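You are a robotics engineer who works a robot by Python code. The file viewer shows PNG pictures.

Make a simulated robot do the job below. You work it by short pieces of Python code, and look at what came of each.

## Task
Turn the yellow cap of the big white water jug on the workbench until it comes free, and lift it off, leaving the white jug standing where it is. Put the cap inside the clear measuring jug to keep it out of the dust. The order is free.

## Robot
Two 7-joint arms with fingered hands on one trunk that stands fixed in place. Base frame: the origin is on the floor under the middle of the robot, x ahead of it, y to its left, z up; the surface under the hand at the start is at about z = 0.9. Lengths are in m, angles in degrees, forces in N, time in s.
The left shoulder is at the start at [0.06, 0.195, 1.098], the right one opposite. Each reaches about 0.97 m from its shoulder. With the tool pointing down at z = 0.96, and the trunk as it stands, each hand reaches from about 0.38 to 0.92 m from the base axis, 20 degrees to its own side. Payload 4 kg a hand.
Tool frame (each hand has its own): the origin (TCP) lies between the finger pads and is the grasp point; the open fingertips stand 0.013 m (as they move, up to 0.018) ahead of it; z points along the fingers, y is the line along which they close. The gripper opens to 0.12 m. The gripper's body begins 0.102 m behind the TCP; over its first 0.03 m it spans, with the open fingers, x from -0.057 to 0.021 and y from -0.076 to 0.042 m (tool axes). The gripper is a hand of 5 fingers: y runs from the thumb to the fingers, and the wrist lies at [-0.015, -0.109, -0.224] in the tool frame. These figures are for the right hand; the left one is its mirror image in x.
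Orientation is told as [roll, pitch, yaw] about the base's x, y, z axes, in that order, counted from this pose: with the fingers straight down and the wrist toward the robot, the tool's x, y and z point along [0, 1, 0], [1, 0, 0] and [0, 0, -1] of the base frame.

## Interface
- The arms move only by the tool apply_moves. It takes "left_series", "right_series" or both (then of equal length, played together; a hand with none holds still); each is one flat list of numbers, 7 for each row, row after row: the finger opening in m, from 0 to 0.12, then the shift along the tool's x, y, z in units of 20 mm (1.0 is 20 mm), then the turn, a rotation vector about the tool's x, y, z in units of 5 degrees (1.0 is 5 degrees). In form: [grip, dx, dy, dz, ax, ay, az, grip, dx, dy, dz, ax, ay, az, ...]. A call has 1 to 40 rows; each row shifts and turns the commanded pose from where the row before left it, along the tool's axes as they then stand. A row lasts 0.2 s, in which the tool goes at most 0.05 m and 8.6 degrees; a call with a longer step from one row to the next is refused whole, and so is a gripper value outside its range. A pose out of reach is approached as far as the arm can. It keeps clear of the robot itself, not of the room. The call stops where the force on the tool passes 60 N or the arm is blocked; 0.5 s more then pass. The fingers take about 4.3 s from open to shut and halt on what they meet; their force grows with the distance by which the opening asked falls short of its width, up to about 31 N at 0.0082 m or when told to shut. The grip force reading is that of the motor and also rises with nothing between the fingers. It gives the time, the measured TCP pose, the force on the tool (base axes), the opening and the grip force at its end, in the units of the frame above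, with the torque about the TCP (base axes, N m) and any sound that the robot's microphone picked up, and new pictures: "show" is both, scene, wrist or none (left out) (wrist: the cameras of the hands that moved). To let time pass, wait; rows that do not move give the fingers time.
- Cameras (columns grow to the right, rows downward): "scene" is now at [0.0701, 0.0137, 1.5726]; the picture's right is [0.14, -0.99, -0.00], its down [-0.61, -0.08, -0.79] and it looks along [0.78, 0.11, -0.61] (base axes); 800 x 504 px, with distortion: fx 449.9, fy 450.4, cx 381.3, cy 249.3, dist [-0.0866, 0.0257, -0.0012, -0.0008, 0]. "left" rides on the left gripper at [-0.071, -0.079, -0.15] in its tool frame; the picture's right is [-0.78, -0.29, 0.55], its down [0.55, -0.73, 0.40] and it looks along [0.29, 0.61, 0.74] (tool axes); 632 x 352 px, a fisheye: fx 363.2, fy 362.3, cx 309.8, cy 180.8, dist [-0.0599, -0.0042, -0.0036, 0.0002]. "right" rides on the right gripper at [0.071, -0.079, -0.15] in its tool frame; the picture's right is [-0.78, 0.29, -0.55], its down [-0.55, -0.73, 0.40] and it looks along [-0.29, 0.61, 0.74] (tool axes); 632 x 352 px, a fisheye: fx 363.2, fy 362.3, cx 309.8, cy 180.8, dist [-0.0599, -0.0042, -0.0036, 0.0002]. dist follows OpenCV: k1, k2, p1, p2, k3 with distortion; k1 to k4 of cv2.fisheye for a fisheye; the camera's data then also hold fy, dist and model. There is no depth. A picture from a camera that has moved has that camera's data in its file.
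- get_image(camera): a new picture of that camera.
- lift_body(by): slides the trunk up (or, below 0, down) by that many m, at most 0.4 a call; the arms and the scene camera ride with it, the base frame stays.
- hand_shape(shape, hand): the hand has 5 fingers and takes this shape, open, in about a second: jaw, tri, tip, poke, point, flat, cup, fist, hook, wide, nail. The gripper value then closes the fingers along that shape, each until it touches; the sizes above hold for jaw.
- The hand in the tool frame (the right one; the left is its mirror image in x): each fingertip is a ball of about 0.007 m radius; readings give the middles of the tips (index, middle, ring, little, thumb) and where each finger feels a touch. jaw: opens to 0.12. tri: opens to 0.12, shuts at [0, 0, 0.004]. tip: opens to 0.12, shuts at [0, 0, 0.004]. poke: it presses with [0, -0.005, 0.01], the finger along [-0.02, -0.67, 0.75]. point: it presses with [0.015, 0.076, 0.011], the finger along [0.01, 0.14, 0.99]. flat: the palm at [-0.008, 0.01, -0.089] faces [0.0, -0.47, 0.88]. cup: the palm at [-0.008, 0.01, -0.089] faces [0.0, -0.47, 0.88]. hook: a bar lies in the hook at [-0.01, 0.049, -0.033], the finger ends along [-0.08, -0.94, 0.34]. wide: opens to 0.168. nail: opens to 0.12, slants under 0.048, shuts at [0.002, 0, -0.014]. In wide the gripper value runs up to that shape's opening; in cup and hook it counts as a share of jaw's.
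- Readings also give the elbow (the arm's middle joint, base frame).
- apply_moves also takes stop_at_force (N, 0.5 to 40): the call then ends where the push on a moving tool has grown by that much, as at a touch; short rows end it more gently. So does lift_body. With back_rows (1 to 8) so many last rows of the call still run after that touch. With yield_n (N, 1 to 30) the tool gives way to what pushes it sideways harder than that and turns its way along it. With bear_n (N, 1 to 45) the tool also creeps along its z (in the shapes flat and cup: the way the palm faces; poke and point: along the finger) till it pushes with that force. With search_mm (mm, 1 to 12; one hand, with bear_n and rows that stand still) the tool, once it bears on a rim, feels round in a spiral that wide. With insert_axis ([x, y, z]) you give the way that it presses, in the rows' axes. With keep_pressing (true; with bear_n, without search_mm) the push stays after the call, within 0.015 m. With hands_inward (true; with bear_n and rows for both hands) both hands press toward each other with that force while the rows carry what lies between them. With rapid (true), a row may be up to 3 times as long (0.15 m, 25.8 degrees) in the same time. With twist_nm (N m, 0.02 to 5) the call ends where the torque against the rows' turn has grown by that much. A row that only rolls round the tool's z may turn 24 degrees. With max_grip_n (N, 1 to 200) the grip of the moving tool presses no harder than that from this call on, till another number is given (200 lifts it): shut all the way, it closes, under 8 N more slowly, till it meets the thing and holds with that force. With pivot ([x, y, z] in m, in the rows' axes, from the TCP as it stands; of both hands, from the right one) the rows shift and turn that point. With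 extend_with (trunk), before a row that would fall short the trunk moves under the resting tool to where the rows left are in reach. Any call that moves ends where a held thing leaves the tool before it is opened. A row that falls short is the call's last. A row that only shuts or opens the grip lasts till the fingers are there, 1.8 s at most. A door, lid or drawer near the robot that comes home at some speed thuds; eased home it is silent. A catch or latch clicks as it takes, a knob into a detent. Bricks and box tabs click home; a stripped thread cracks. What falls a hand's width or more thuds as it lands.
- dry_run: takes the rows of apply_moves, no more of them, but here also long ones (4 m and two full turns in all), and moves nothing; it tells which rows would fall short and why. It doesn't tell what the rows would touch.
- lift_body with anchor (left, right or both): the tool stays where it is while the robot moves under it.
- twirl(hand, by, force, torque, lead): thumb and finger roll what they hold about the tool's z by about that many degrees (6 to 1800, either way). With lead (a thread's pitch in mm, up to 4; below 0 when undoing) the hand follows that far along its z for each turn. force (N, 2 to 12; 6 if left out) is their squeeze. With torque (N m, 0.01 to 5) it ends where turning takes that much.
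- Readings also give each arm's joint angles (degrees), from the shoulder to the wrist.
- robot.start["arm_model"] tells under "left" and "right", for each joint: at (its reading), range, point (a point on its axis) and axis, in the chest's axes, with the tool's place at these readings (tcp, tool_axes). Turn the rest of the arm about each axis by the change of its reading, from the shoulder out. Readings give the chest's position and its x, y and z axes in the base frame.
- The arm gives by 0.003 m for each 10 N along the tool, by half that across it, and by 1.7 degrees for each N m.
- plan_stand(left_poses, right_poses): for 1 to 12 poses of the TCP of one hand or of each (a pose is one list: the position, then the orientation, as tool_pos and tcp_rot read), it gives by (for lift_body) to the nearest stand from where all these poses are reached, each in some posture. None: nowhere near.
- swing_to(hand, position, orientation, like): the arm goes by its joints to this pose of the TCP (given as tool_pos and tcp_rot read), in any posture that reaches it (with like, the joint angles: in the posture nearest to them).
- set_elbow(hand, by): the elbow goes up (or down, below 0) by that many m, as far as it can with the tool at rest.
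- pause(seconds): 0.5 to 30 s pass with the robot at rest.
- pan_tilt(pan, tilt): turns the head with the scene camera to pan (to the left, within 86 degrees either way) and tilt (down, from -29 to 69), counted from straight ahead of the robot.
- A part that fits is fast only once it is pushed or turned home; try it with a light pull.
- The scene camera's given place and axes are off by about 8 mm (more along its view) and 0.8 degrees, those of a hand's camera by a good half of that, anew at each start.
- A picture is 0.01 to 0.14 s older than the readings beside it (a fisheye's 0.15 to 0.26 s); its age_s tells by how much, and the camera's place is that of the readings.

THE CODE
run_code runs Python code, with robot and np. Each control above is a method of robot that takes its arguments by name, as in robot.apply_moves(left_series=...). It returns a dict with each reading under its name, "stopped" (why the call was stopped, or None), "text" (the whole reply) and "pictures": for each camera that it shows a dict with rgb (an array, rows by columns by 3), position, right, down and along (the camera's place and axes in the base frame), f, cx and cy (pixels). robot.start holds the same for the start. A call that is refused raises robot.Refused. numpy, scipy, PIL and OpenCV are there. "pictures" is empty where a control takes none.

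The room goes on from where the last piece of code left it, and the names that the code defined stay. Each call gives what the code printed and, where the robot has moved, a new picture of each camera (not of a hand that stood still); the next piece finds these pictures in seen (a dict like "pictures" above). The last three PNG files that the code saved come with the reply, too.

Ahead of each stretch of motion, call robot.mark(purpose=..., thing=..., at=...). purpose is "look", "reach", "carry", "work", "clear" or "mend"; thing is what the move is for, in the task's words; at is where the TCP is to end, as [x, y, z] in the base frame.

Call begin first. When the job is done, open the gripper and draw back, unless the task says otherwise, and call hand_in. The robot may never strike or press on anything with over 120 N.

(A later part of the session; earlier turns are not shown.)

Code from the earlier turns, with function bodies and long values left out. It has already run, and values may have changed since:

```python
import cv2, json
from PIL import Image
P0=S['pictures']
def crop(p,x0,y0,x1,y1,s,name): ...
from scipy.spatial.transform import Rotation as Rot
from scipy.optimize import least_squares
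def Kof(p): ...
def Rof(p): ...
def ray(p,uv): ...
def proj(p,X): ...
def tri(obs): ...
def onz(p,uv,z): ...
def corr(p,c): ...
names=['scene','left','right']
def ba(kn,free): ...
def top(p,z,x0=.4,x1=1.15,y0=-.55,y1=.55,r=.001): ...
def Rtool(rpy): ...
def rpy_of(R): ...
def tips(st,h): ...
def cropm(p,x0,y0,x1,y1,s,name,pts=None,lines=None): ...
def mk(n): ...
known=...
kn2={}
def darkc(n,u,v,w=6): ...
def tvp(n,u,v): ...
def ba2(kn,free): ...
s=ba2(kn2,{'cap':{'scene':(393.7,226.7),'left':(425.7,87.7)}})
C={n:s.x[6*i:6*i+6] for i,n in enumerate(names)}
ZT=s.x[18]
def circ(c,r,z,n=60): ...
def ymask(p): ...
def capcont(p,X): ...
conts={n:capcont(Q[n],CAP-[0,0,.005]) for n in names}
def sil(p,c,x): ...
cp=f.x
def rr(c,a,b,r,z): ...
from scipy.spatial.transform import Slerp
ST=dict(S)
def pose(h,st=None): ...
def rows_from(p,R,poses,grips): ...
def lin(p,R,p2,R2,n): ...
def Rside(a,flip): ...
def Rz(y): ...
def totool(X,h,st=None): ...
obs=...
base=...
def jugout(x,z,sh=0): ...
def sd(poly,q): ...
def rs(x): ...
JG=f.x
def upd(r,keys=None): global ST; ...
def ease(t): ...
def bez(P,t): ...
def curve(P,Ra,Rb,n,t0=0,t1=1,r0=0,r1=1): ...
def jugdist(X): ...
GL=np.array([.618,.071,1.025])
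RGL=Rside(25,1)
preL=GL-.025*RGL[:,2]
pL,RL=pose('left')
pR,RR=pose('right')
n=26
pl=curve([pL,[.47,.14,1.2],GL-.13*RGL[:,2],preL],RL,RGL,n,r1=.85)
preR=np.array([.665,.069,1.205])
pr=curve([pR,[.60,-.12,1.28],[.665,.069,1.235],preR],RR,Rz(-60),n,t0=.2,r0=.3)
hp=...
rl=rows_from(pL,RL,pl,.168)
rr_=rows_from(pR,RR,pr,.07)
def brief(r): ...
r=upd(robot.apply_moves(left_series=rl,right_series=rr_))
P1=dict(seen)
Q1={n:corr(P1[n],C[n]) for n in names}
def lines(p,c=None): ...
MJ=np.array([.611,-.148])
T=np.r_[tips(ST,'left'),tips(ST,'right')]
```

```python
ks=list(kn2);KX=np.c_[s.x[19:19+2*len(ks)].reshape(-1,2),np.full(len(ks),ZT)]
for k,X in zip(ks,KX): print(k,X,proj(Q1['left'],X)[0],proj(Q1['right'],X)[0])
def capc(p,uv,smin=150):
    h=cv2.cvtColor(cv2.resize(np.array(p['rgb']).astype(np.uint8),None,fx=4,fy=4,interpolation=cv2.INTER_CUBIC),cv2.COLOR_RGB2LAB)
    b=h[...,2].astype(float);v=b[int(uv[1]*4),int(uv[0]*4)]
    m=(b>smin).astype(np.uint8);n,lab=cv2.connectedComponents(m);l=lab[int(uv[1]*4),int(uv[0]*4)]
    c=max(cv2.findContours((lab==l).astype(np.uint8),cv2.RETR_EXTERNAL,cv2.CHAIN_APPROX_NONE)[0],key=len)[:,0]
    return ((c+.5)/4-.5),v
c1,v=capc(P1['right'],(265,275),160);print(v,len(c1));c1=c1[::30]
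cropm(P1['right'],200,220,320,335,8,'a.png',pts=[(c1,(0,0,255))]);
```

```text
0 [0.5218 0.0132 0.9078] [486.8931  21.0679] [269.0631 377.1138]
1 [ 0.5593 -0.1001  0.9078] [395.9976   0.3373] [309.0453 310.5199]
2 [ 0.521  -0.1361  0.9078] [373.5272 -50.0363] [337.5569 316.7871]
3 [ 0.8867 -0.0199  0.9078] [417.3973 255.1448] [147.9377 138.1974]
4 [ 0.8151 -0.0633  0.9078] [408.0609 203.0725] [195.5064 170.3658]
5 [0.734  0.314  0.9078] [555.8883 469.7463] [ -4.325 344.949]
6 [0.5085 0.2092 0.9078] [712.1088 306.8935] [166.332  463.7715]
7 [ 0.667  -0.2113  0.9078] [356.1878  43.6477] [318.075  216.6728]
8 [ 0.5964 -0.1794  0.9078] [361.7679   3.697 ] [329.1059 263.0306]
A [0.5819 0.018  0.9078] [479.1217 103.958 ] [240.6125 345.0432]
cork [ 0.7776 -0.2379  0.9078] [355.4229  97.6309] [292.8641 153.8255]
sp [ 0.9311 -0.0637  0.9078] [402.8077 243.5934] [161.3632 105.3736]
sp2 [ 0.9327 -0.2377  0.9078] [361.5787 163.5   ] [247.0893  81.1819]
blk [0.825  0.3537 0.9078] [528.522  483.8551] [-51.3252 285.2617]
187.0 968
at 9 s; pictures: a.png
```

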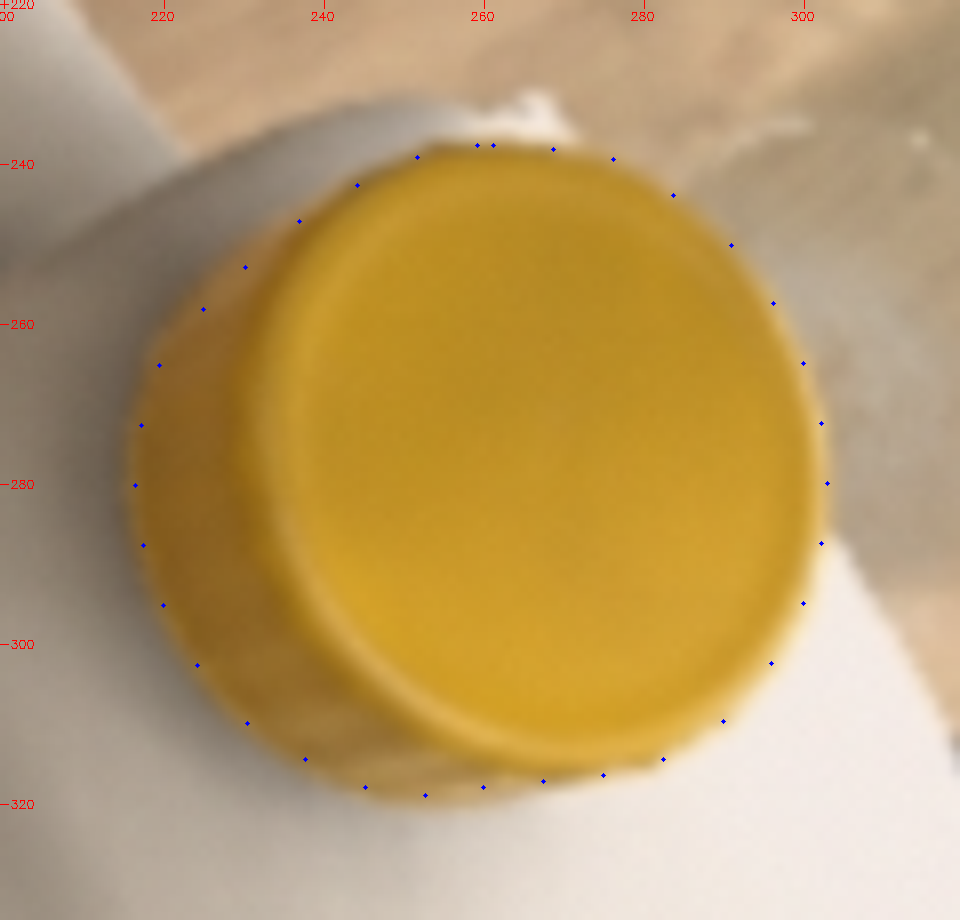

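```python
V={'scene':(P0['scene'],'scene'),'left':(P0['left'],'left'),'right':(P0['right'],'right'),'l1':(P1['left'],'left'),'r1':(P1['right'],'right')}
kn3={k:dict(v) for k,v in kn2.items()}
kn3[0]['l1']=(497.3,28.3);kn3['A']['l1']=(488.5,107.3);kn3[1]['l1']=(405,6.5);kn3[7]['l1']=(363.5,46.5);kn3[8]['l1']=(370,7.5)
kn3[4]['r1']=(189,169.6);kn3[7]['r1']=(312.4,216);kn3[8]['r1']=(324,263.6)
TR1=tips(ST,'right');TL1=tips(ST,'left')
known3=known+[('r1',TR1[0],(312.3,199)),('r1',TR1[1],(337,217.2)),('l1',TL1[0],(276.3,124)),('l1',TL1[1],(256.5,140)),('l1',TL1[2],(233.3,150.5))]
cc={'scene':conts['scene'][::5],'left':conts['left'][::6],'right':conts['right'][::6],'r1':c1[::2],'l1':np.array([(151,328),(152,340),(154.5,349),(154,320),(165,314.7),(175,311.7)])}
lowl=np.array([(175.3,324),(176.5,336),(180.5,348),(177,314.5)])
def capsil(c): return np.r_[circ(c,c[3]-.002,c[2],40),circ(c,c[3],c[2]-.002,40),circ(c,c[3],c[2]-c[4],40)]
def views(x):
    C={n:x[6*i:6*i+6] for i,n in enumerate(names)};W={k:corr(p,C[n]) for k,(p,n) in V.items()}
    for i,k in enumerate(['left','right','l1','r1']): W[k]=corr(W[k],x[24+6*i:30+6*i])
    return C,W
def res3(x):
    C,W=views(x);z=x[18];c=x[19:24];r=[(z-.9)/.03]
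    for n in names:
        s_=1 if n=='scene' else .6
        r+=list(C[n][:3]/(np.array([.006,.006,.012])*s_))+list(C[n][3:]/np.radians(.6*s_))
    r+=list((x[24:48].reshape(4,6)/([.0005]*3+[.002]*3)).ravel())
    for k,X,uv in known3: r+=list((proj(W[k],X)[0]-uv)/(1. if k=='scene' else 1.8))
    for i,k in enumerate(ks):
        for v,uv in kn3[k].items(): r+=list((proj(W[v],[x[48+2*i],x[49+2*i],z])[0]-uv)/(.5 if isinstance(k,int) else .9))
    for v,pts in cc.items():
        from scipy.spatial import ConvexHull
        e=ConvexHull(proj(W[v],capsil(c))).equations;r+=list(((pts@e[:,:2].T+e[:,2]).max(1))/(.7 if v in('r1','l1') else 1.5))
    e=ConvexHull(proj(W['l1'],circ(c,c[3],c[2]-c[4]))).equations;r+=list((lowl@e[:,:2].T+e[:,2]).max(1)/.7)
    return np.array(r)
s3=least_squares(res3,np.r_[s.x[:19],cp,np.zeros(24),KX[:,:2].ravel()],x_scale=.01,loss='soft_l1')
print(s3.cost,s3.x[:18].reshape(3,6),s3.x[18:24],np.sqrt(np.diag(np.linalg.inv(s3.jac.T@s3.jac)))[18:24]);print(s3.x[24:48].reshape(4,6))
C,W=views(s3.x);ZT=s3.x[18];cp=s3.x[19:24].copy();Q={n:W[n] for n in names}
obs+= [('l1',(260,196)),('l1',(340,165)),('l1',(440,131)),('r1',(125,324)),('r1',(140,348))]
def rs(x):
    r=[]
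    for c,uv in obs+base:
        zt=ZT+(.19 if c not in('right','r1') else .12)
        r.append(sd(proj(W[c],np.r_[jugout(x,ZT,.004),jugout(x,ZT+.008),jugout(x,zt)]),np.array(uv)))
    return r+[(x[0]-cp[0])/.003,(x[1]-cp[1])/.003]
f=least_squares(rs,JG,x_scale=.01,loss='soft_l1');print(f.x,np.round(f.fun,1));JG=f.x
rim=[('scene',(482.5,308)),('scene',(491.5,329)),('scene',(551.5,320)),('scene',(492,296)),('right',(93.3,205)),('right',(136,158.3)),('right',(118,162.5)),('right',(190.5,208)),('right',(182,236)),('right',(98,182)),('left',(538.2,78)),('left',(562.5,56)),('left',(602,89)),('left',(546,101)),('r1',(341.5,258.5)),('r1',(349,268)),('l1',(252,80)),('l1',(255,86))]
side=[('scene',(479.5,340)),('scene',(478,360)),('scene',(540,346)),('scene',(531,368)),('scene',(505,389.5)),('scene',(485,381)),('left',(545,115)),('left',(548,137)),('left',(572,155)),('left',(589,133)),('l1',(260,13)),('l1',(285,8)),('l1',(360,88)),('l1',(390,77)),('r1',(295,236)),('r1',(345,288))]
def rm(x):
    r=[sd(proj(W[c],circ(x,x[3],x[2])),np.array(uv)) for c,uv in rim]
    return r+[sd(proj(W[c],np.r_[circ(x,x[3],x[2]),circ(x,x[4],ZT)]),np.array(uv)) for c,uv in side]
f=least_squares(rm,[.611,-.148,1.05,.057,.045],x_scale=.01,loss='soft_l1');print(f.x,np.round(f.fun,1));MJ=f.x
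```

```text
28.49709386277442 [[ 0.0099 -0.0056 -0.0237  0.0085 -0.0029 -0.0043]
 [-0.001   0.0018 -0.0037 -0.0021 -0.0053 -0.0038]
 [-0.0037 -0.0038  0.0137  0.0023  0.0057  0.0003]] [0.8999 0.6691 0.0693 1.1726 0.0229 0.0228] [0.0011 0.0006 0.0006 0.0008 0.0002 0.0005]
[[ 0.0004 -0.      0.0003  0.0001 -0.0005  0.0002]
 [ 0.      0.0001 -0.0001 -0.0006 -0.0003  0.0001]
 [-0.0005  0.0001 -0.0004 -0.0003  0.0001 -0.0006]
 [-0.0001 -0.0002  0.0001  0.0009  0.0008 -0.0001]]
[0.6701 0.0688 0.0872 0.059  0.0352 0.0127] [-0.6 -0.4 -0.5  0.  -0.2 -0.7 -0.9 -0.3  0.1 -0.3  0.3  0.3 -0.1 -0.2
  0.4 -3.1  0.4  0.2  0.3  1.1 -0.6 -0.6  0.6  1.1  0.2  0.5 -0.9  1.4
  0.1  0.8  1.   0.3 -0.2]
[ 0.6192 -0.1498  1.045   0.058   0.0459] [ 0.1  0.6  0.3 -0.5 -0.4  0.5  0.6  1.2 -0.5  0.3 -0.5  1.   1.4 -0.6
  0.3 -0.3  0.2  1.2  0.3  0.2 -0.9  0.6  1.   0.7 -1.7 -0.4  1.5 -0.6
 -0.8 -0.4 -0.6  0.5 -1.2 -0.1]
at 9 s; pictures: none, as the robot has not moved
```

```python
GL=np.array([.623,.071,1.025]);GR=np.array([cp[0],cp[1],1.1645])
pL,RL=pose('left');pR,RR=pose('right')
pl=curve([pL,GL],RL,RGL,6);pr=curve([pR,GR+[0,0,.015],GR],RR,Rz(-60),6)
gl=[.16,.155,.15,.146,.142,.138,.10];gr=[.066]*7
pl+=[pl[-1]];pr+=[pr[-1]]
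robot.mark(purpose='reach',thing='big white water jug (left hand) and its yellow cap (right hand)',at=GR.tolist())
r=upd(robot.apply_moves(left_series=rows_from(pL,RL,pl,gl),right_series=rows_from(pR,RR,pr,gr),max_grip_n=20));print(r['text'])
```

```text
clock: 13.1
left_tool_pos: [0.6199, 0.0699, 1.0277]
left_tcp_rot: [65.4, 1.1, -90.6]
left_force: [-6.5, -5.1, 4.7]
left_torque: [0.56, -0.28, -0.14]
left_finger_gap: 0.1206
left_gripper_force: 4.5
left_shape: wide
left_fingertips: [[-0.0058, 0.0644, 0.0058], [0.0111, 0.0648, 0.005], [0.0272, 0.0627, 0.0006], [0.0425, 0.073, -0.0194], [-0.0016, -0.0671, 0.0006]]
left_touch: [[-0.0064, 0.0586, 0.0063], -, [0.027, 0.0573, -0.0002], [0.0463, 0.0515, -0.0452], [-0.0012, -0.0542, -0.0225]]
left_joint angles: [36.3, 25.6, 56.7, 131.5, -0.2, -21.6, -118.8]
left_elbow: [0.2177, 0.373, 1.3603]
right_tool_pos: [0.6685, 0.0686, 1.1638]
right_tcp_rot: [-0.1, 0.0, -60.1]
right_force: [-0.1, -0.2, 0.1]
right_torque: [0.01, 0.01, 0.02]
right_finger_gap: 0.0643
right_gripper_force: 0.1
right_shape: tri
right_fingertips: [[0.0084, 0.0393, 0.0051], [-0.0088, 0.0401, 0.0053], [-0.0239, -0.0105, -0.0658], [-0.0369, -0.0109, -0.0728], [0.0002, -0.0407, 0.0036]]
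right_joint angles: [-39.8, 59.2, 5.1, 43.8, -54.9, 99.9, 101.4]
right_elbow: [0.3056, -0.0522, 1.3074]
left joints allow a turn about the tool's z of: [70.0, -150.0]
right joints allow a turn about the tool's z of: [0.0, -160.0]
trunk travel left (down, up): [-0.52, 0.07]
chest position: [0.0015, 0.0017, 1.0973]
chest axes: [[1.0, 0.0, -0.0011], [0.0, 1.0, -0.0005], [0.0011, 0.0005, 1.0]]
head pan, tilt: [8.0, 37.7]
at 13 s; pictures: scene, right, left
```

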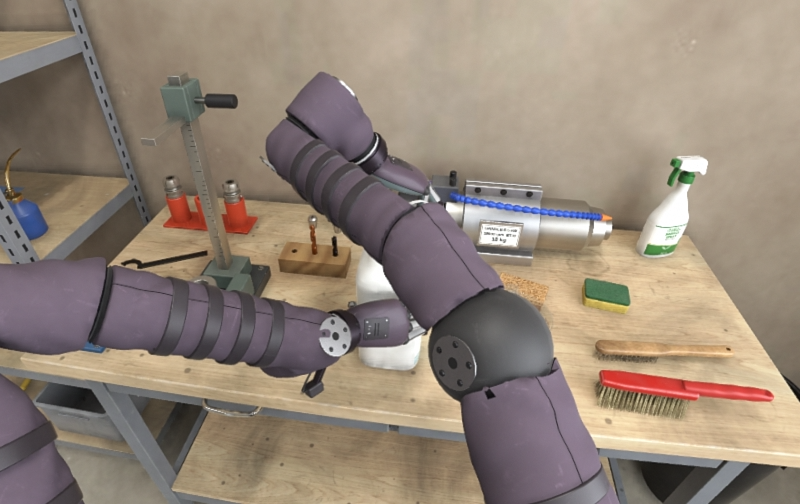

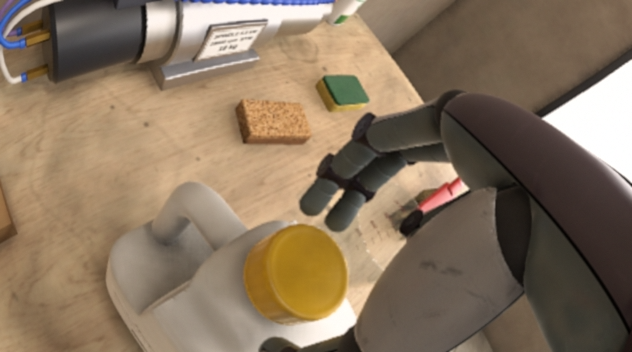

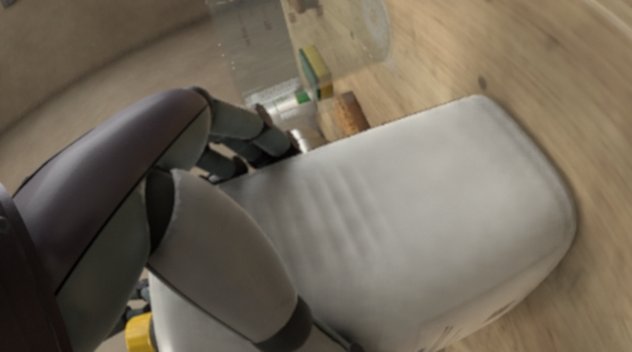

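```python
r=robot.get_image(camera='right');print(r['text'])
P2=dict(seen);Q2={n:corr(P2[n],C[n]) for n in names}
def fitcap(p,q,uv,z=None,smin=160):
    c,v=capc(p,uv,smin);c=c[::20]
    from scipy.spatial import ConvexHull
    def rs(x):
        e=ConvexHull(proj(q,capsil(np.r_[x[:2],x[2] if z is None else z,cp[3:]]))).equations;return (c@e[:,:2].T+e[:,2]).max(1)
    f=least_squares(rs,cp[:3],x_scale=.01,loss='cauchy');return f.x,np.median(np.abs(f.fun))
print(fitcap(P2['right'],Q2['right'],(300,270)),fitcap(P2['right'],Q2['right'],(300,270),cp[2]))
def lines(p,c=None):
    c=cp if c is None else c
    Ls=[(proj(p,circ(c,c[3],c[2])),(255,0,0)),(proj(p,circ(c,c[3],c[2]-c[4])),(255,0,0))]
    for z in [ZT+.005,ZT+.11,ZT+.185]: Ls.append((proj(p,jugout(JG,z)),(0,0,255)))
    Ls.append((proj(p,circ(MJ,MJ[4],ZT)),(0,160,0)));Ls.append((proj(p,circ(MJ,MJ[3],MJ[2])),(0,160,0)))
    return Ls
T=np.r_[tips(ST,'left'),tips(ST,'right')]
cropm(P2['right'],90,150,400,352,4,'a.png',pts=[(proj(Q2['right'],T),(0,255,0))],lines=lines(Q2['right']))
cropm(P2['left'],90,0,600,352,3,'b.png',pts=[(proj(Q2['left'],T),(0,255,0))],lines=lines(Q2['left']));
```

```text
taken
(array([0.6694, 0.0683, 1.173 ]), np.float64(0.40439929743081393)) (array([0.6694, 0.068 , 1.1726]), np.float64(0.5161479664888198))
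at 13 s; pictures: a.png, b.png
```

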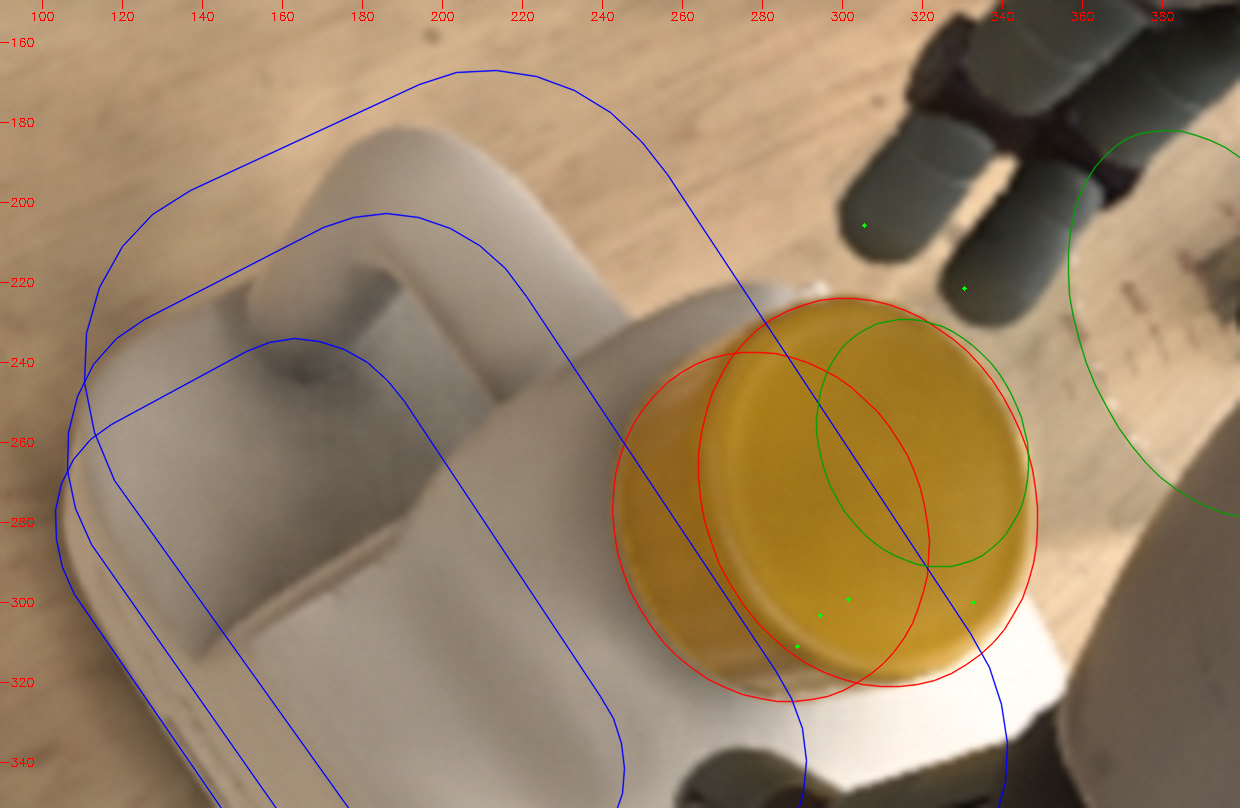

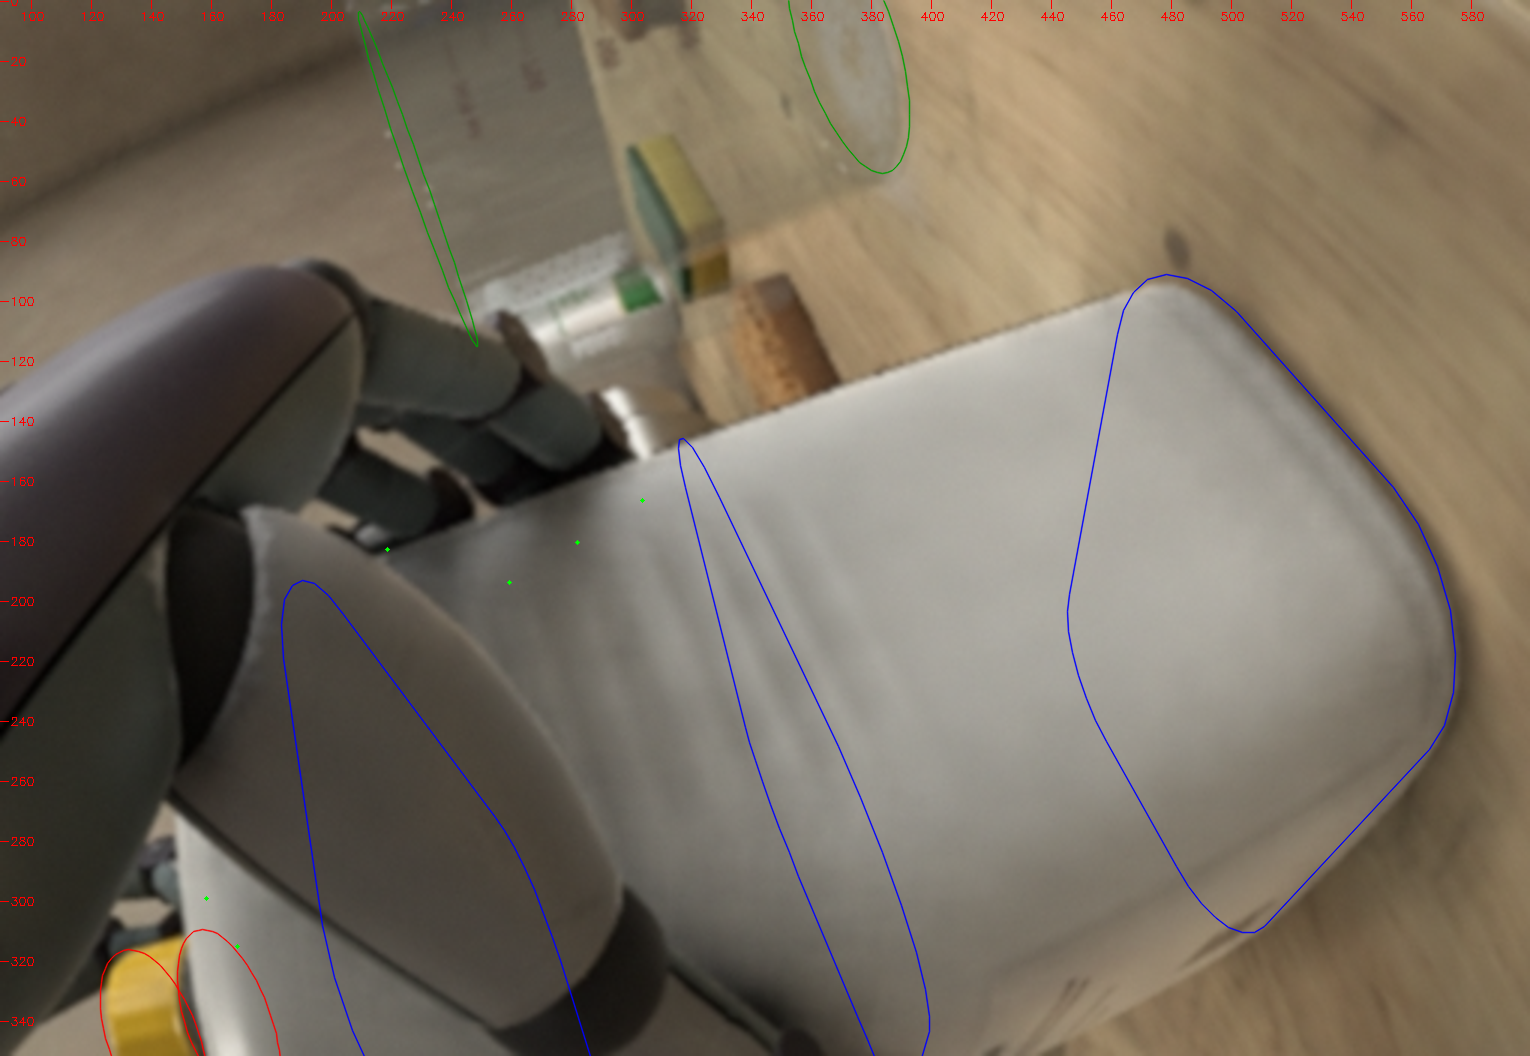

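```python
robot.mark(purpose='reach',thing='yellow cap',at=GR.tolist())
r=upd(robot.apply_moves(right_series=[.03,0,0,0,0,0,0]*2,max_grip_n=200));print(r['text'])
```

```text
clock: 15.0
left_tool_pos: [0.62, 0.07, 1.0278]
left_tcp_rot: [65.4, 1.1, -90.6]
left_force: [-6.5, -3.9, 6.7]
left_mean force: [-7.11, -4.74, 5.64]
left_torque: [0.57, -0.26, -0.11]
left_finger_gap: 0.1205
left_gripper_force: 5.1
left_shape: wide
left_fingertips: [[-0.0058, 0.0644, 0.0058], [0.0111, 0.0648, 0.005], [0.0272, 0.0627, 0.0006], [0.0425, 0.073, -0.0194], [0.0004, -0.0677, 0.0011]]
left_touch: [[-0.006, 0.0573, 0.0072], -, [0.0262, 0.0572, 0.0002], [0.046, 0.0503, -0.0453], [-0.0013, -0.0538, -0.0224]]
left_joint angles: [36.4, 25.6, 56.8, 131.5, -0.2, -21.6, -118.7]
left_elbow: [0.2168, 0.3745, 1.3626]
right_tool_pos: [0.6685, 0.0664, 1.1653]
right_tcp_rot: [-0.1, 0.1, -60.2]
right_force: [-0.5, -2.9, 0.1]
right_mean force: [0.45, -0.7, 0.05]
right_torque: [-0.14, -0.08, -0.11]
right_finger_gap: 0.035
right_gripper_force: 18.4
right_shape: tri
right_fingertips: [[0.01, 0.0241, 0.0047], [-0.009, 0.0229, 0.0048], [-0.0238, -0.0079, -0.0766], [-0.0379, -0.0078, -0.083], [0.0015, -0.0315, 0.0037]]
right_touch: [[0.0076, 0.0214, 0.0054], [-0.0062, 0.0191, 0.0074], -, -, [0.0003, -0.0271, 0.0048]]
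right_joint angles: [-39.8, 59.2, 5.0, 43.7, -55.0, 100.0, 101.4]
right_elbow: [0.3047, -0.0499, 1.3081]
right joints allow a turn about the tool's z of: [0.0, -160.0]
trunk travel left (down, up): [-0.52, 0.07]
chest position: [0.0016, 0.0014, 1.0973]
chest axes: [[1.0, -0.0001, -0.0011], [0.0001, 1.0, -0.0003], [0.0011, 0.0003, 1.0]]
head pan, tilt: [8.0, 37.7]
at 15 s; pictures: scene, right
```

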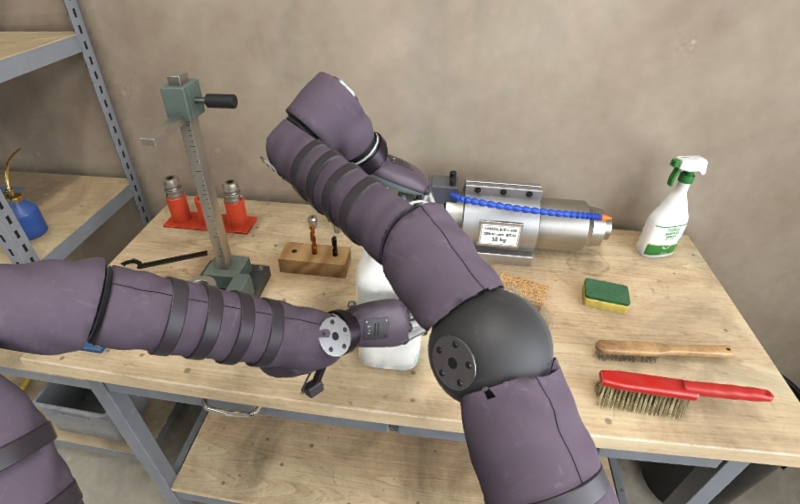

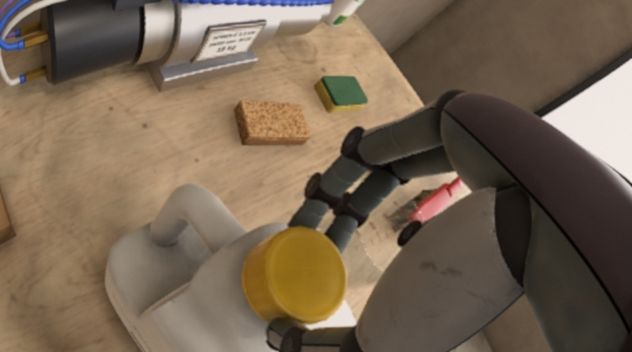

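```python
q=corr(seen['right'],C['right']);cx,e=fitcap(seen['right'],q,(300,270),cp[2]);print(cx,e,totool(cx,'right'))
AX=np.array([.6685,.0685,0])
def turn_poses(p,R,ax,angs,pitch=.003):
    o=[]
    for a in angs:
        M=Rot.from_euler('z',a,degrees=True).as_matrix();o.append((ax+M@(p-ax)+[0,0,pitch*a/360],M@R))
    return o
pR,RR=pose('right')
angs=np.cumsum([2,3,4,5,6,6,4])
ps=turn_poses(pR,RR,AX,angs)
robot.mark(purpose='work',thing='yellow cap',at=ps[-1][0].tolist())
r=upd(robot.apply_moves(right_series=rows_from(pR,RR,ps,.022),twist_nm=2.0));print(r['text'])
```

```text
[0.6704 0.0693 1.1726] 0.38958749141949056 [ 0.0031 -0.0016 -0.0073]
clock: 17.0
left_tool_pos: [0.6226, 0.0694, 1.0247]
left_tcp_rot: [64.7, 0.5, -89.6]
left_force: [-0.3, -6.9, 0.0]
left_torque: [0.44, -0.04, 0.39]
left_finger_gap: 0.1124
left_gripper_force: 9.3
left_shape: wide
left_fingertips: [[-0.0058, 0.0649, 0.0047], [0.0112, 0.0638, 0.0035], [0.0267, 0.0649, 0.0], [0.0425, 0.0713, -0.0191], [-0.0002, -0.0675, 0.0002]]
left_touch: [[-0.0055, 0.0587, 0.0045], [0.0113, 0.0586, 0.0038], [0.0265, 0.0593, 0.0004], [0.0451, 0.0547, -0.0347], [-0.0019, -0.0499, -0.0216]]
left_joint angles: [35.6, 25.6, 56.2, 131.3, 1.0, -22.0, -118.7]
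left_elbow: [0.2187, 0.3694, 1.3608]
right_tool_pos: [0.6704, 0.0665, 1.1649]
right_tcp_rot: [0.0, -0.1, -31.6]
right_force: [7.0, -0.5, 0.1]
right_torque: [-0.11, -0.13, -0.65]
right_finger_gap: 0.0309
right_gripper_force: 31.5
right_shape: tri
right_fingertips: [[0.0095, 0.0247, 0.0054], [-0.0096, 0.0189, 0.0037], [-0.0241, -0.0058, -0.0789], [-0.0384, -0.0065, -0.0847], [0.0097, -0.0288, 0.0036]]
right_touch: [[0.0088, 0.0226, 0.0052], [-0.0056, 0.0166, 0.0107], -, -, [0.009, -0.0245, 0.0036]]
right_joint angles: [-36.7, 44.7, 7.3, 68.1, -57.5, 77.1, 86.5]
right_elbow: [0.2764, -0.116, 1.3666]
right joints allow a turn about the tool's z of: [30.0, -120.0]
trunk travel left (down, up): [-0.52, 0.07]
chest position: [0.0025, -0.0004, 1.0966]
chest axes: [[1.0, 0.0, -0.0027], [0.0, 1.0, -0.0002], [0.0027, 0.0002, 1.0]]
head pan, tilt: [8.0, 37.7]
at 17 s; pictures: scene, right, left
```

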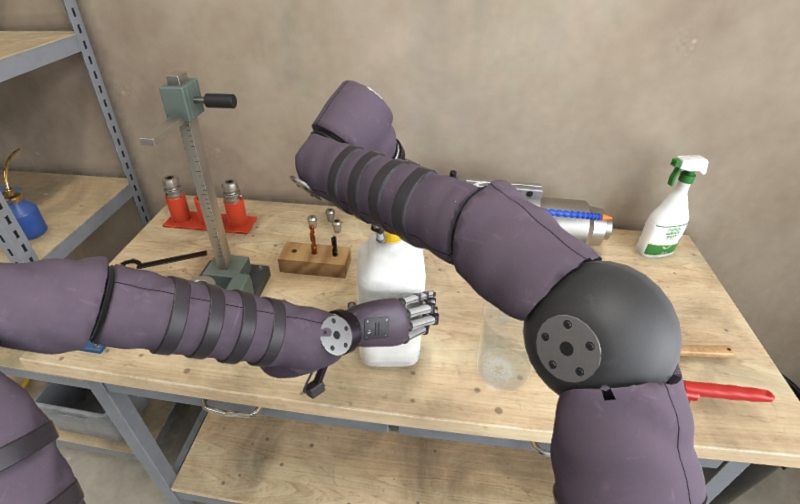

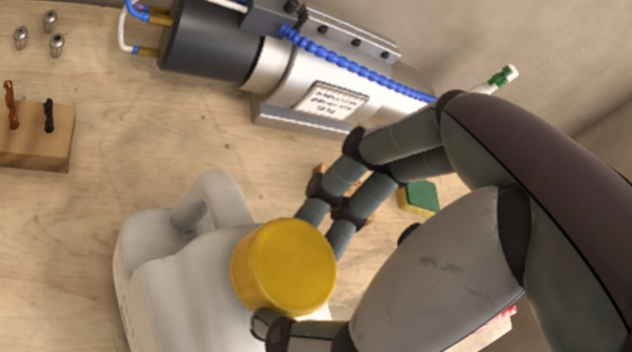

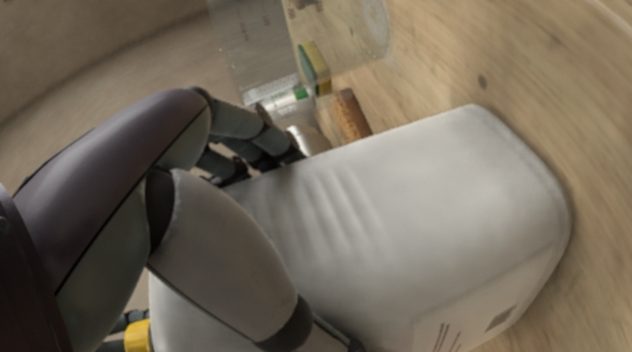

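```python
P3=dict(seen);Q3={n:corr(P3[n],C[n]) for n in names}
print(r['stopped'])
cx,e=fitcap(P3['right'],Q3['right'],(290,265),cp[2]);print(cx,e,totool(cx,'right'),fitcap(P3['right'],Q3['right'],(290,265)))
T=np.r_[tips(ST,'left'),tips(ST,'right')]
cropm(P3['right'],90,150,400,352,4,'a.png',pts=[(proj(Q3['right'],T),(0,255,0))],lines=lines(Q3['right']))
cropm(P3['left'],90,0,600,352,3,'b.png',pts=[(proj(Q3['left'],T),(0,255,0))],lines=lines(Q3['left']));
a=cropm(P3['scene'],340,210,450,390,5,'c.png',lines=lines(Q3['scene']));b=cropm(P0['scene'],340,210,450,390,5,'c.png',lines=lines(Q['scene']));Image.fromarray(np.hstack([a,b])).save('c.png')
```

```text
None
[0.6753 0.0737 1.1726] 0.6595375666183827 [ 0.0087  0.0004 -0.0077] (array([0.6747, 0.0749, 1.1749]), np.float64(0.33474962602895175))
at 17 s; pictures: a.png, b.png, c.png
```

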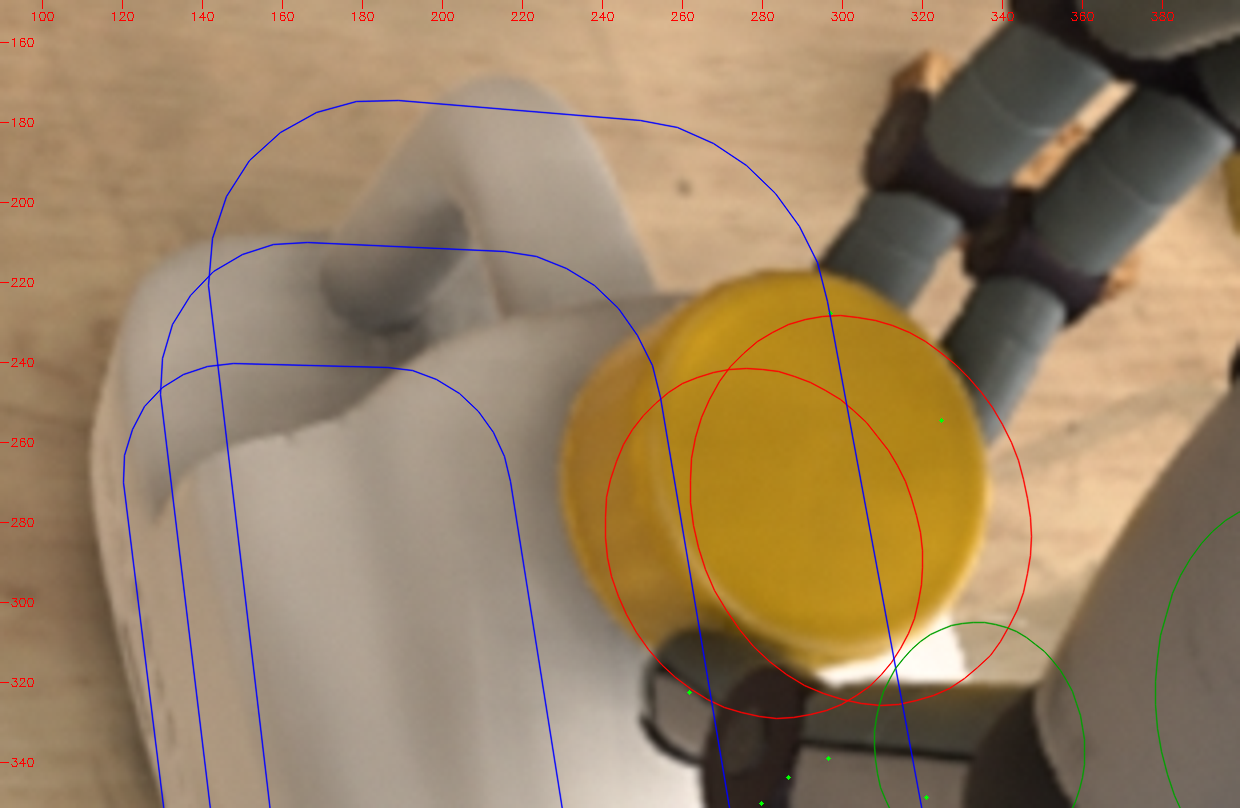

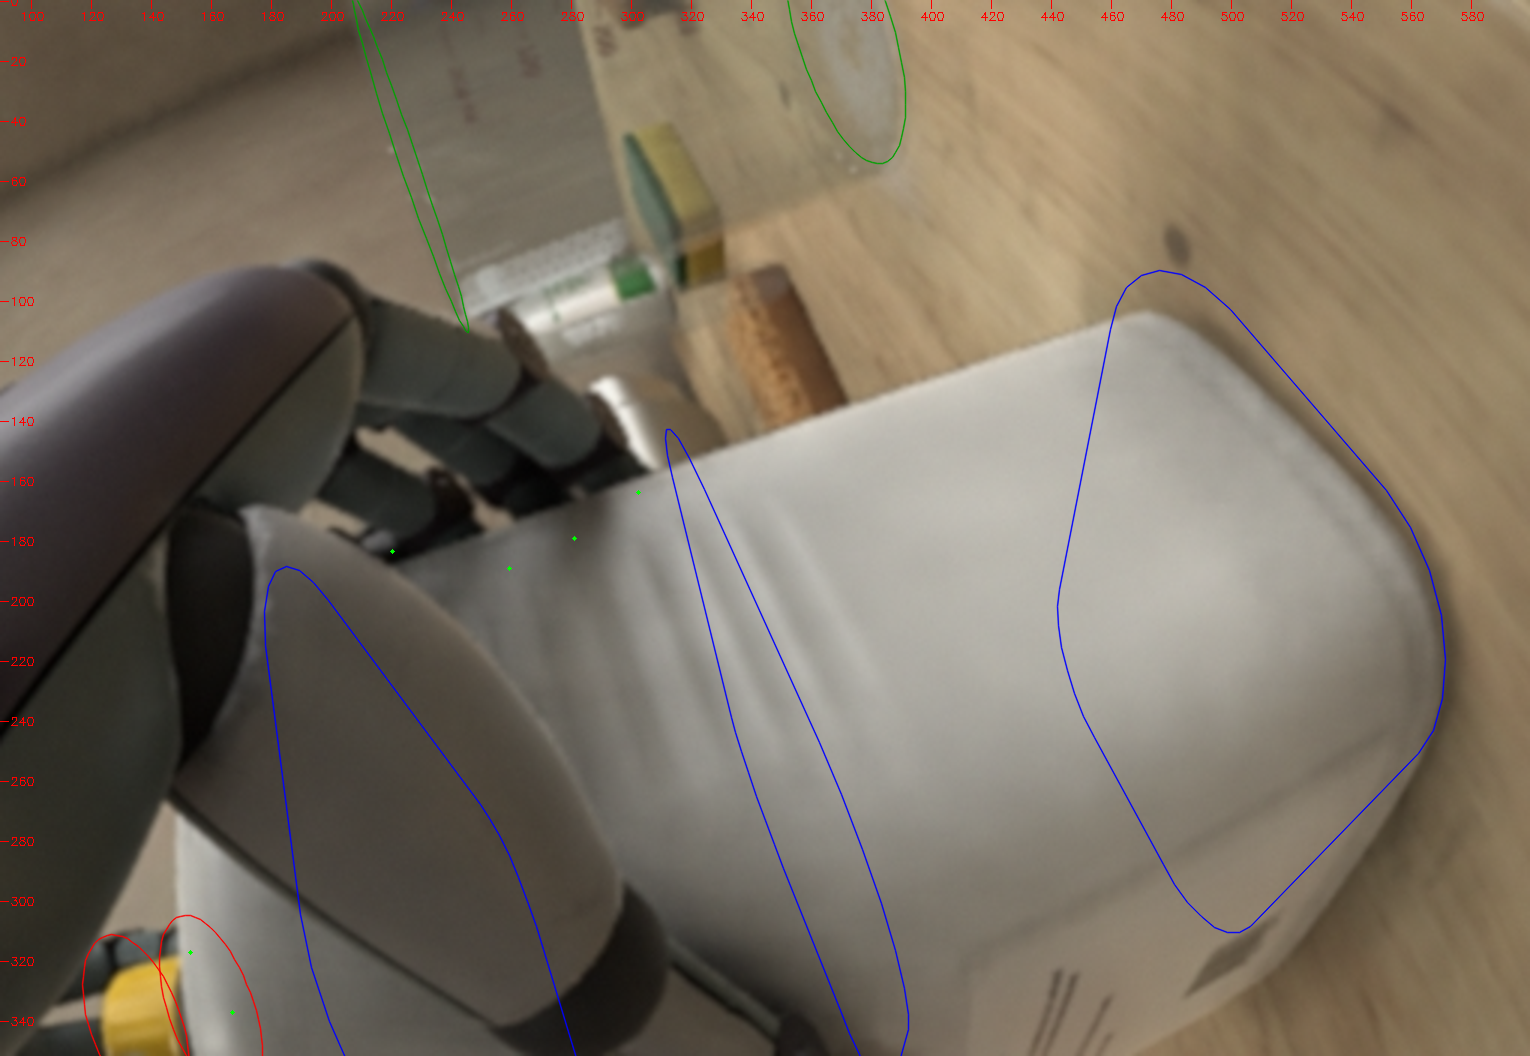

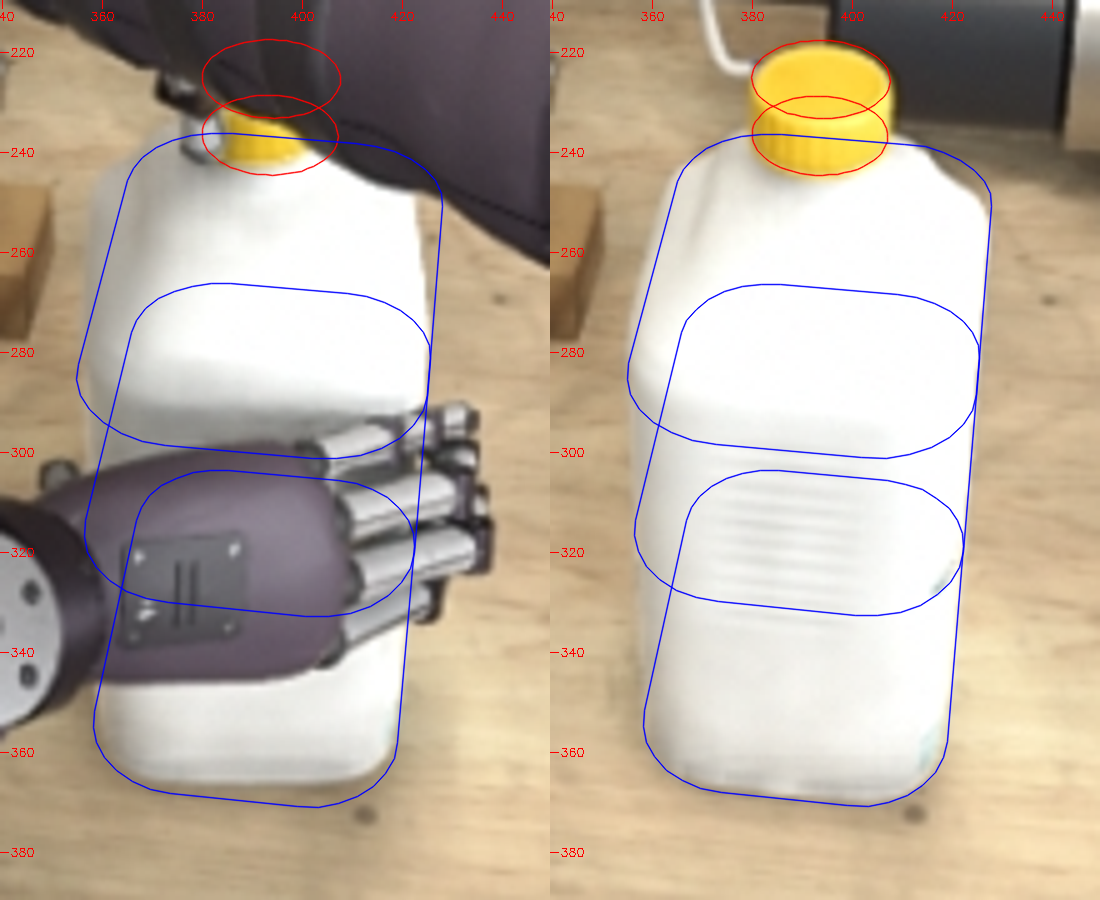

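```python
robot.mark(purpose='work',thing='big white water jug',at=ST['left_tool_pos'])
r=upd(robot.apply_moves(left_series=[.07,0,0,0,0,0,0]*2,max_grip_n=200));print(r['text'])
```

```text
clock: 18.0
left_tool_pos: [0.6223, 0.0715, 1.0249]
left_tcp_rot: [64.7, 0.4, -89.5]
left_force: [-2.2, -4.3, 0.1]
left_mean force: [-0.67, -5.95, 0.81]
left_torque: [0.12, -0.06, 0.29]
left_finger_gap: 0.1096
left_gripper_force: 18.0
left_shape: wide
left_fingertips: [[-0.0058, 0.0649, 0.0047], [0.011, 0.065, 0.0049], [0.0268, 0.0656, -0.0001], [0.0425, 0.0713, -0.0191], [-0.0002, -0.0618, 0.0036]]
left_touch: [[-0.0059, 0.0595, 0.0044], [0.0109, 0.0599, 0.0054], [0.0264, 0.0606, 0.0], [0.0464, 0.0562, -0.0342], [0.0009, -0.0495, -0.0217]]
left_joint angles: [35.8, 25.7, 56.3, 131.3, 0.8, -22.1, -118.5]
left_elbow: [0.2172, 0.3711, 1.3627]
right_tool_pos: [0.6702, 0.0669, 1.1648]
right_tcp_rot: [0.1, -0.3, -31.4]
right_force: [5.1, 0.1, -0.1]
right_mean force: [6.4, -0.38, 0.17]
right_torque: [-0.09, -0.06, -0.76]
right_finger_gap: 0.0305
right_gripper_force: 31.2
right_shape: tri
right_fingertips: [[0.0095, 0.0256, 0.005], [-0.0087, 0.0207, 0.004], [-0.0241, -0.0058, -0.0789], [-0.0384, -0.0065, -0.0847], [0.006, -0.0284, 0.0041]]
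right_touch: [[0.0087, 0.022, 0.0046], [-0.0053, 0.0157, 0.0095], -, -, [0.0065, -0.0255, 0.0044]]
right_joint angles: [-36.7, 44.5, 7.2, 68.5, -57.7, 76.8, 86.6]
right_elbow: [0.2764, -0.116, 1.3666]
left joints allow a turn about the tool's z of: [120.0, -150.0]
trunk travel left (down, up): [-0.52, 0.07]
chest position: [0.0021, -0.0001, 1.0967]
chest axes: [[1.0, 0.0001, -0.0026], [-0.0001, 1.0, -0.0004], [0.0026, 0.0004, 1.0]]
head pan, tilt: [8.0, 37.7]
at 18 s; pictures: scene
```

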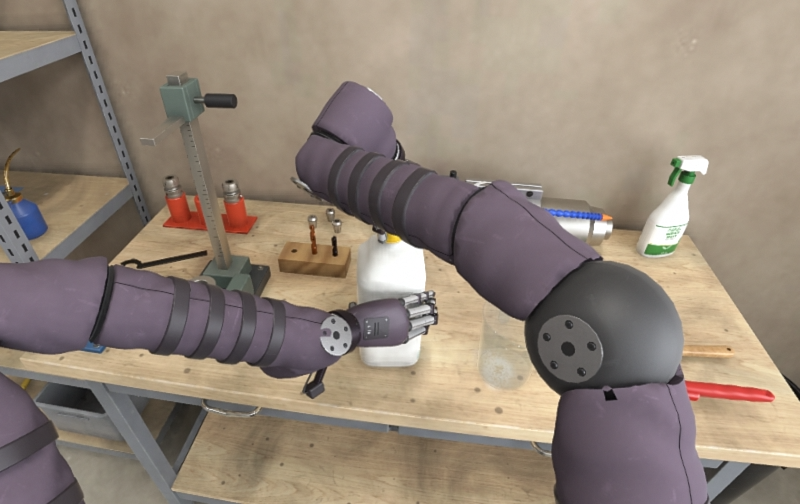

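```python
def capnow(z=None):
    p=robot.get_image(camera='right')['pictures']['right'];q=corr(p,C['right']);return fitcap(p,q,(295,268),z)
cx,e=capnow(cp[2]);print(cx,e,totool(cx,'right'),capnow())
pR,RR=pose('right')
angs=np.cumsum([3,4,5,5,5,4])
AX=np.array([.672,.070,0])
ps=turn_poses(pR,RR,AX,angs);ps=[(p+np.array([.003,.0005,0])*min(1,(i+1)/3),R) for i,(p,R) in enumerate(ps)]
robot.mark(purpose='work',thing='yellow cap',at=ps[-1][0].tolist())
r=upd(robot.apply_moves(right_series=rows_from(pR,RR,ps,.022),twist_nm=1.5));print(r['text'])
cx,e=capnow(cp[2]);print(cx,e,totool(cx,'right'),capnow())
```

```text
[0.6757 0.0757 1.1726] 0.6245499313865435 [ 0.0103  0.0001 -0.0078] (array([0.6753, 0.0763, 1.1738]), np.float64(0.4313561469750766))
clock: 19.8
left_tool_pos: [0.6217, 0.0738, 1.0252]
left_tcp_rot: [65.0, -0.3, -89.5]
left_force: [-6.3, 5.0, 4.1]
left_torque: [-0.2, -0.24, 0.19]
left_finger_gap: 0.1083
left_gripper_force: 31.2
left_shape: wide
left_fingertips: [[-0.0047, 0.0619, 0.005], [0.0114, 0.0621, 0.005], [0.0263, 0.0619, -0.0005], [0.0433, 0.0692, -0.0186], [-0.0017, -0.064, 0.0023]]
left_touch: [[-0.0046, 0.0578, 0.0048], [0.0113, 0.058, 0.0047], [0.0272, 0.0578, 0.001], [0.045, 0.0537, -0.0345], [-0.0011, -0.0522, -0.0217]]
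left_joint angles: [37.8, 26.3, 57.7, 131.8, -0.7, -22.7, -117.7]
left_elbow: [0.2177, 0.3774, 1.3592]
right_tool_pos: [0.6783, 0.0619, 1.1662]
right_tcp_rot: [0.2, -0.2, -4.6]
right_force: [10.3, -8.3, 3.1]
right_torque: [-0.03, -0.06, -0.08]
right_finger_gap: 0.015
right_gripper_force: 1.3
right_shape: tri
right_fingertips: [[0.0101, 0.0185, 0.0064], [-0.0088, 0.0102, 0.0046], [-0.0239, -0.0079, -0.0751], [-0.0383, -0.0087, -0.0815], [-0.0048, -0.0159, 0.002]]
right_touch: [[0.0121, 0.0149, 0.0069], -, -, -, [0.0004, -0.0137, 0.0022]]
right_joint angles: [-28.1, 37.7, 14.5, 77.5, -57.8, 60.0, 64.5]
right_elbow: [0.2728, -0.1649, 1.3807]
right joints allow a turn about the tool's z of: [60.0, -100.0]
trunk travel left (down, up): [-0.52, 0.07]
chest position: [0.0023, -0.0001, 1.0986]
chest axes: [[1.0, 0.0, -0.0021], [0.0, 1.0, -0.0002], [0.0021, 0.0002, 1.0]]
head pan, tilt: [8.0, 37.7]
[0.6744 0.0839 1.1726] 0.9905336062988184 [ 0.0217 -0.0056 -0.0063] (array([0.6731, 0.0847, 1.1757]), np.float64(0.282457866838115))
at 20 s; pictures: scene, right
```

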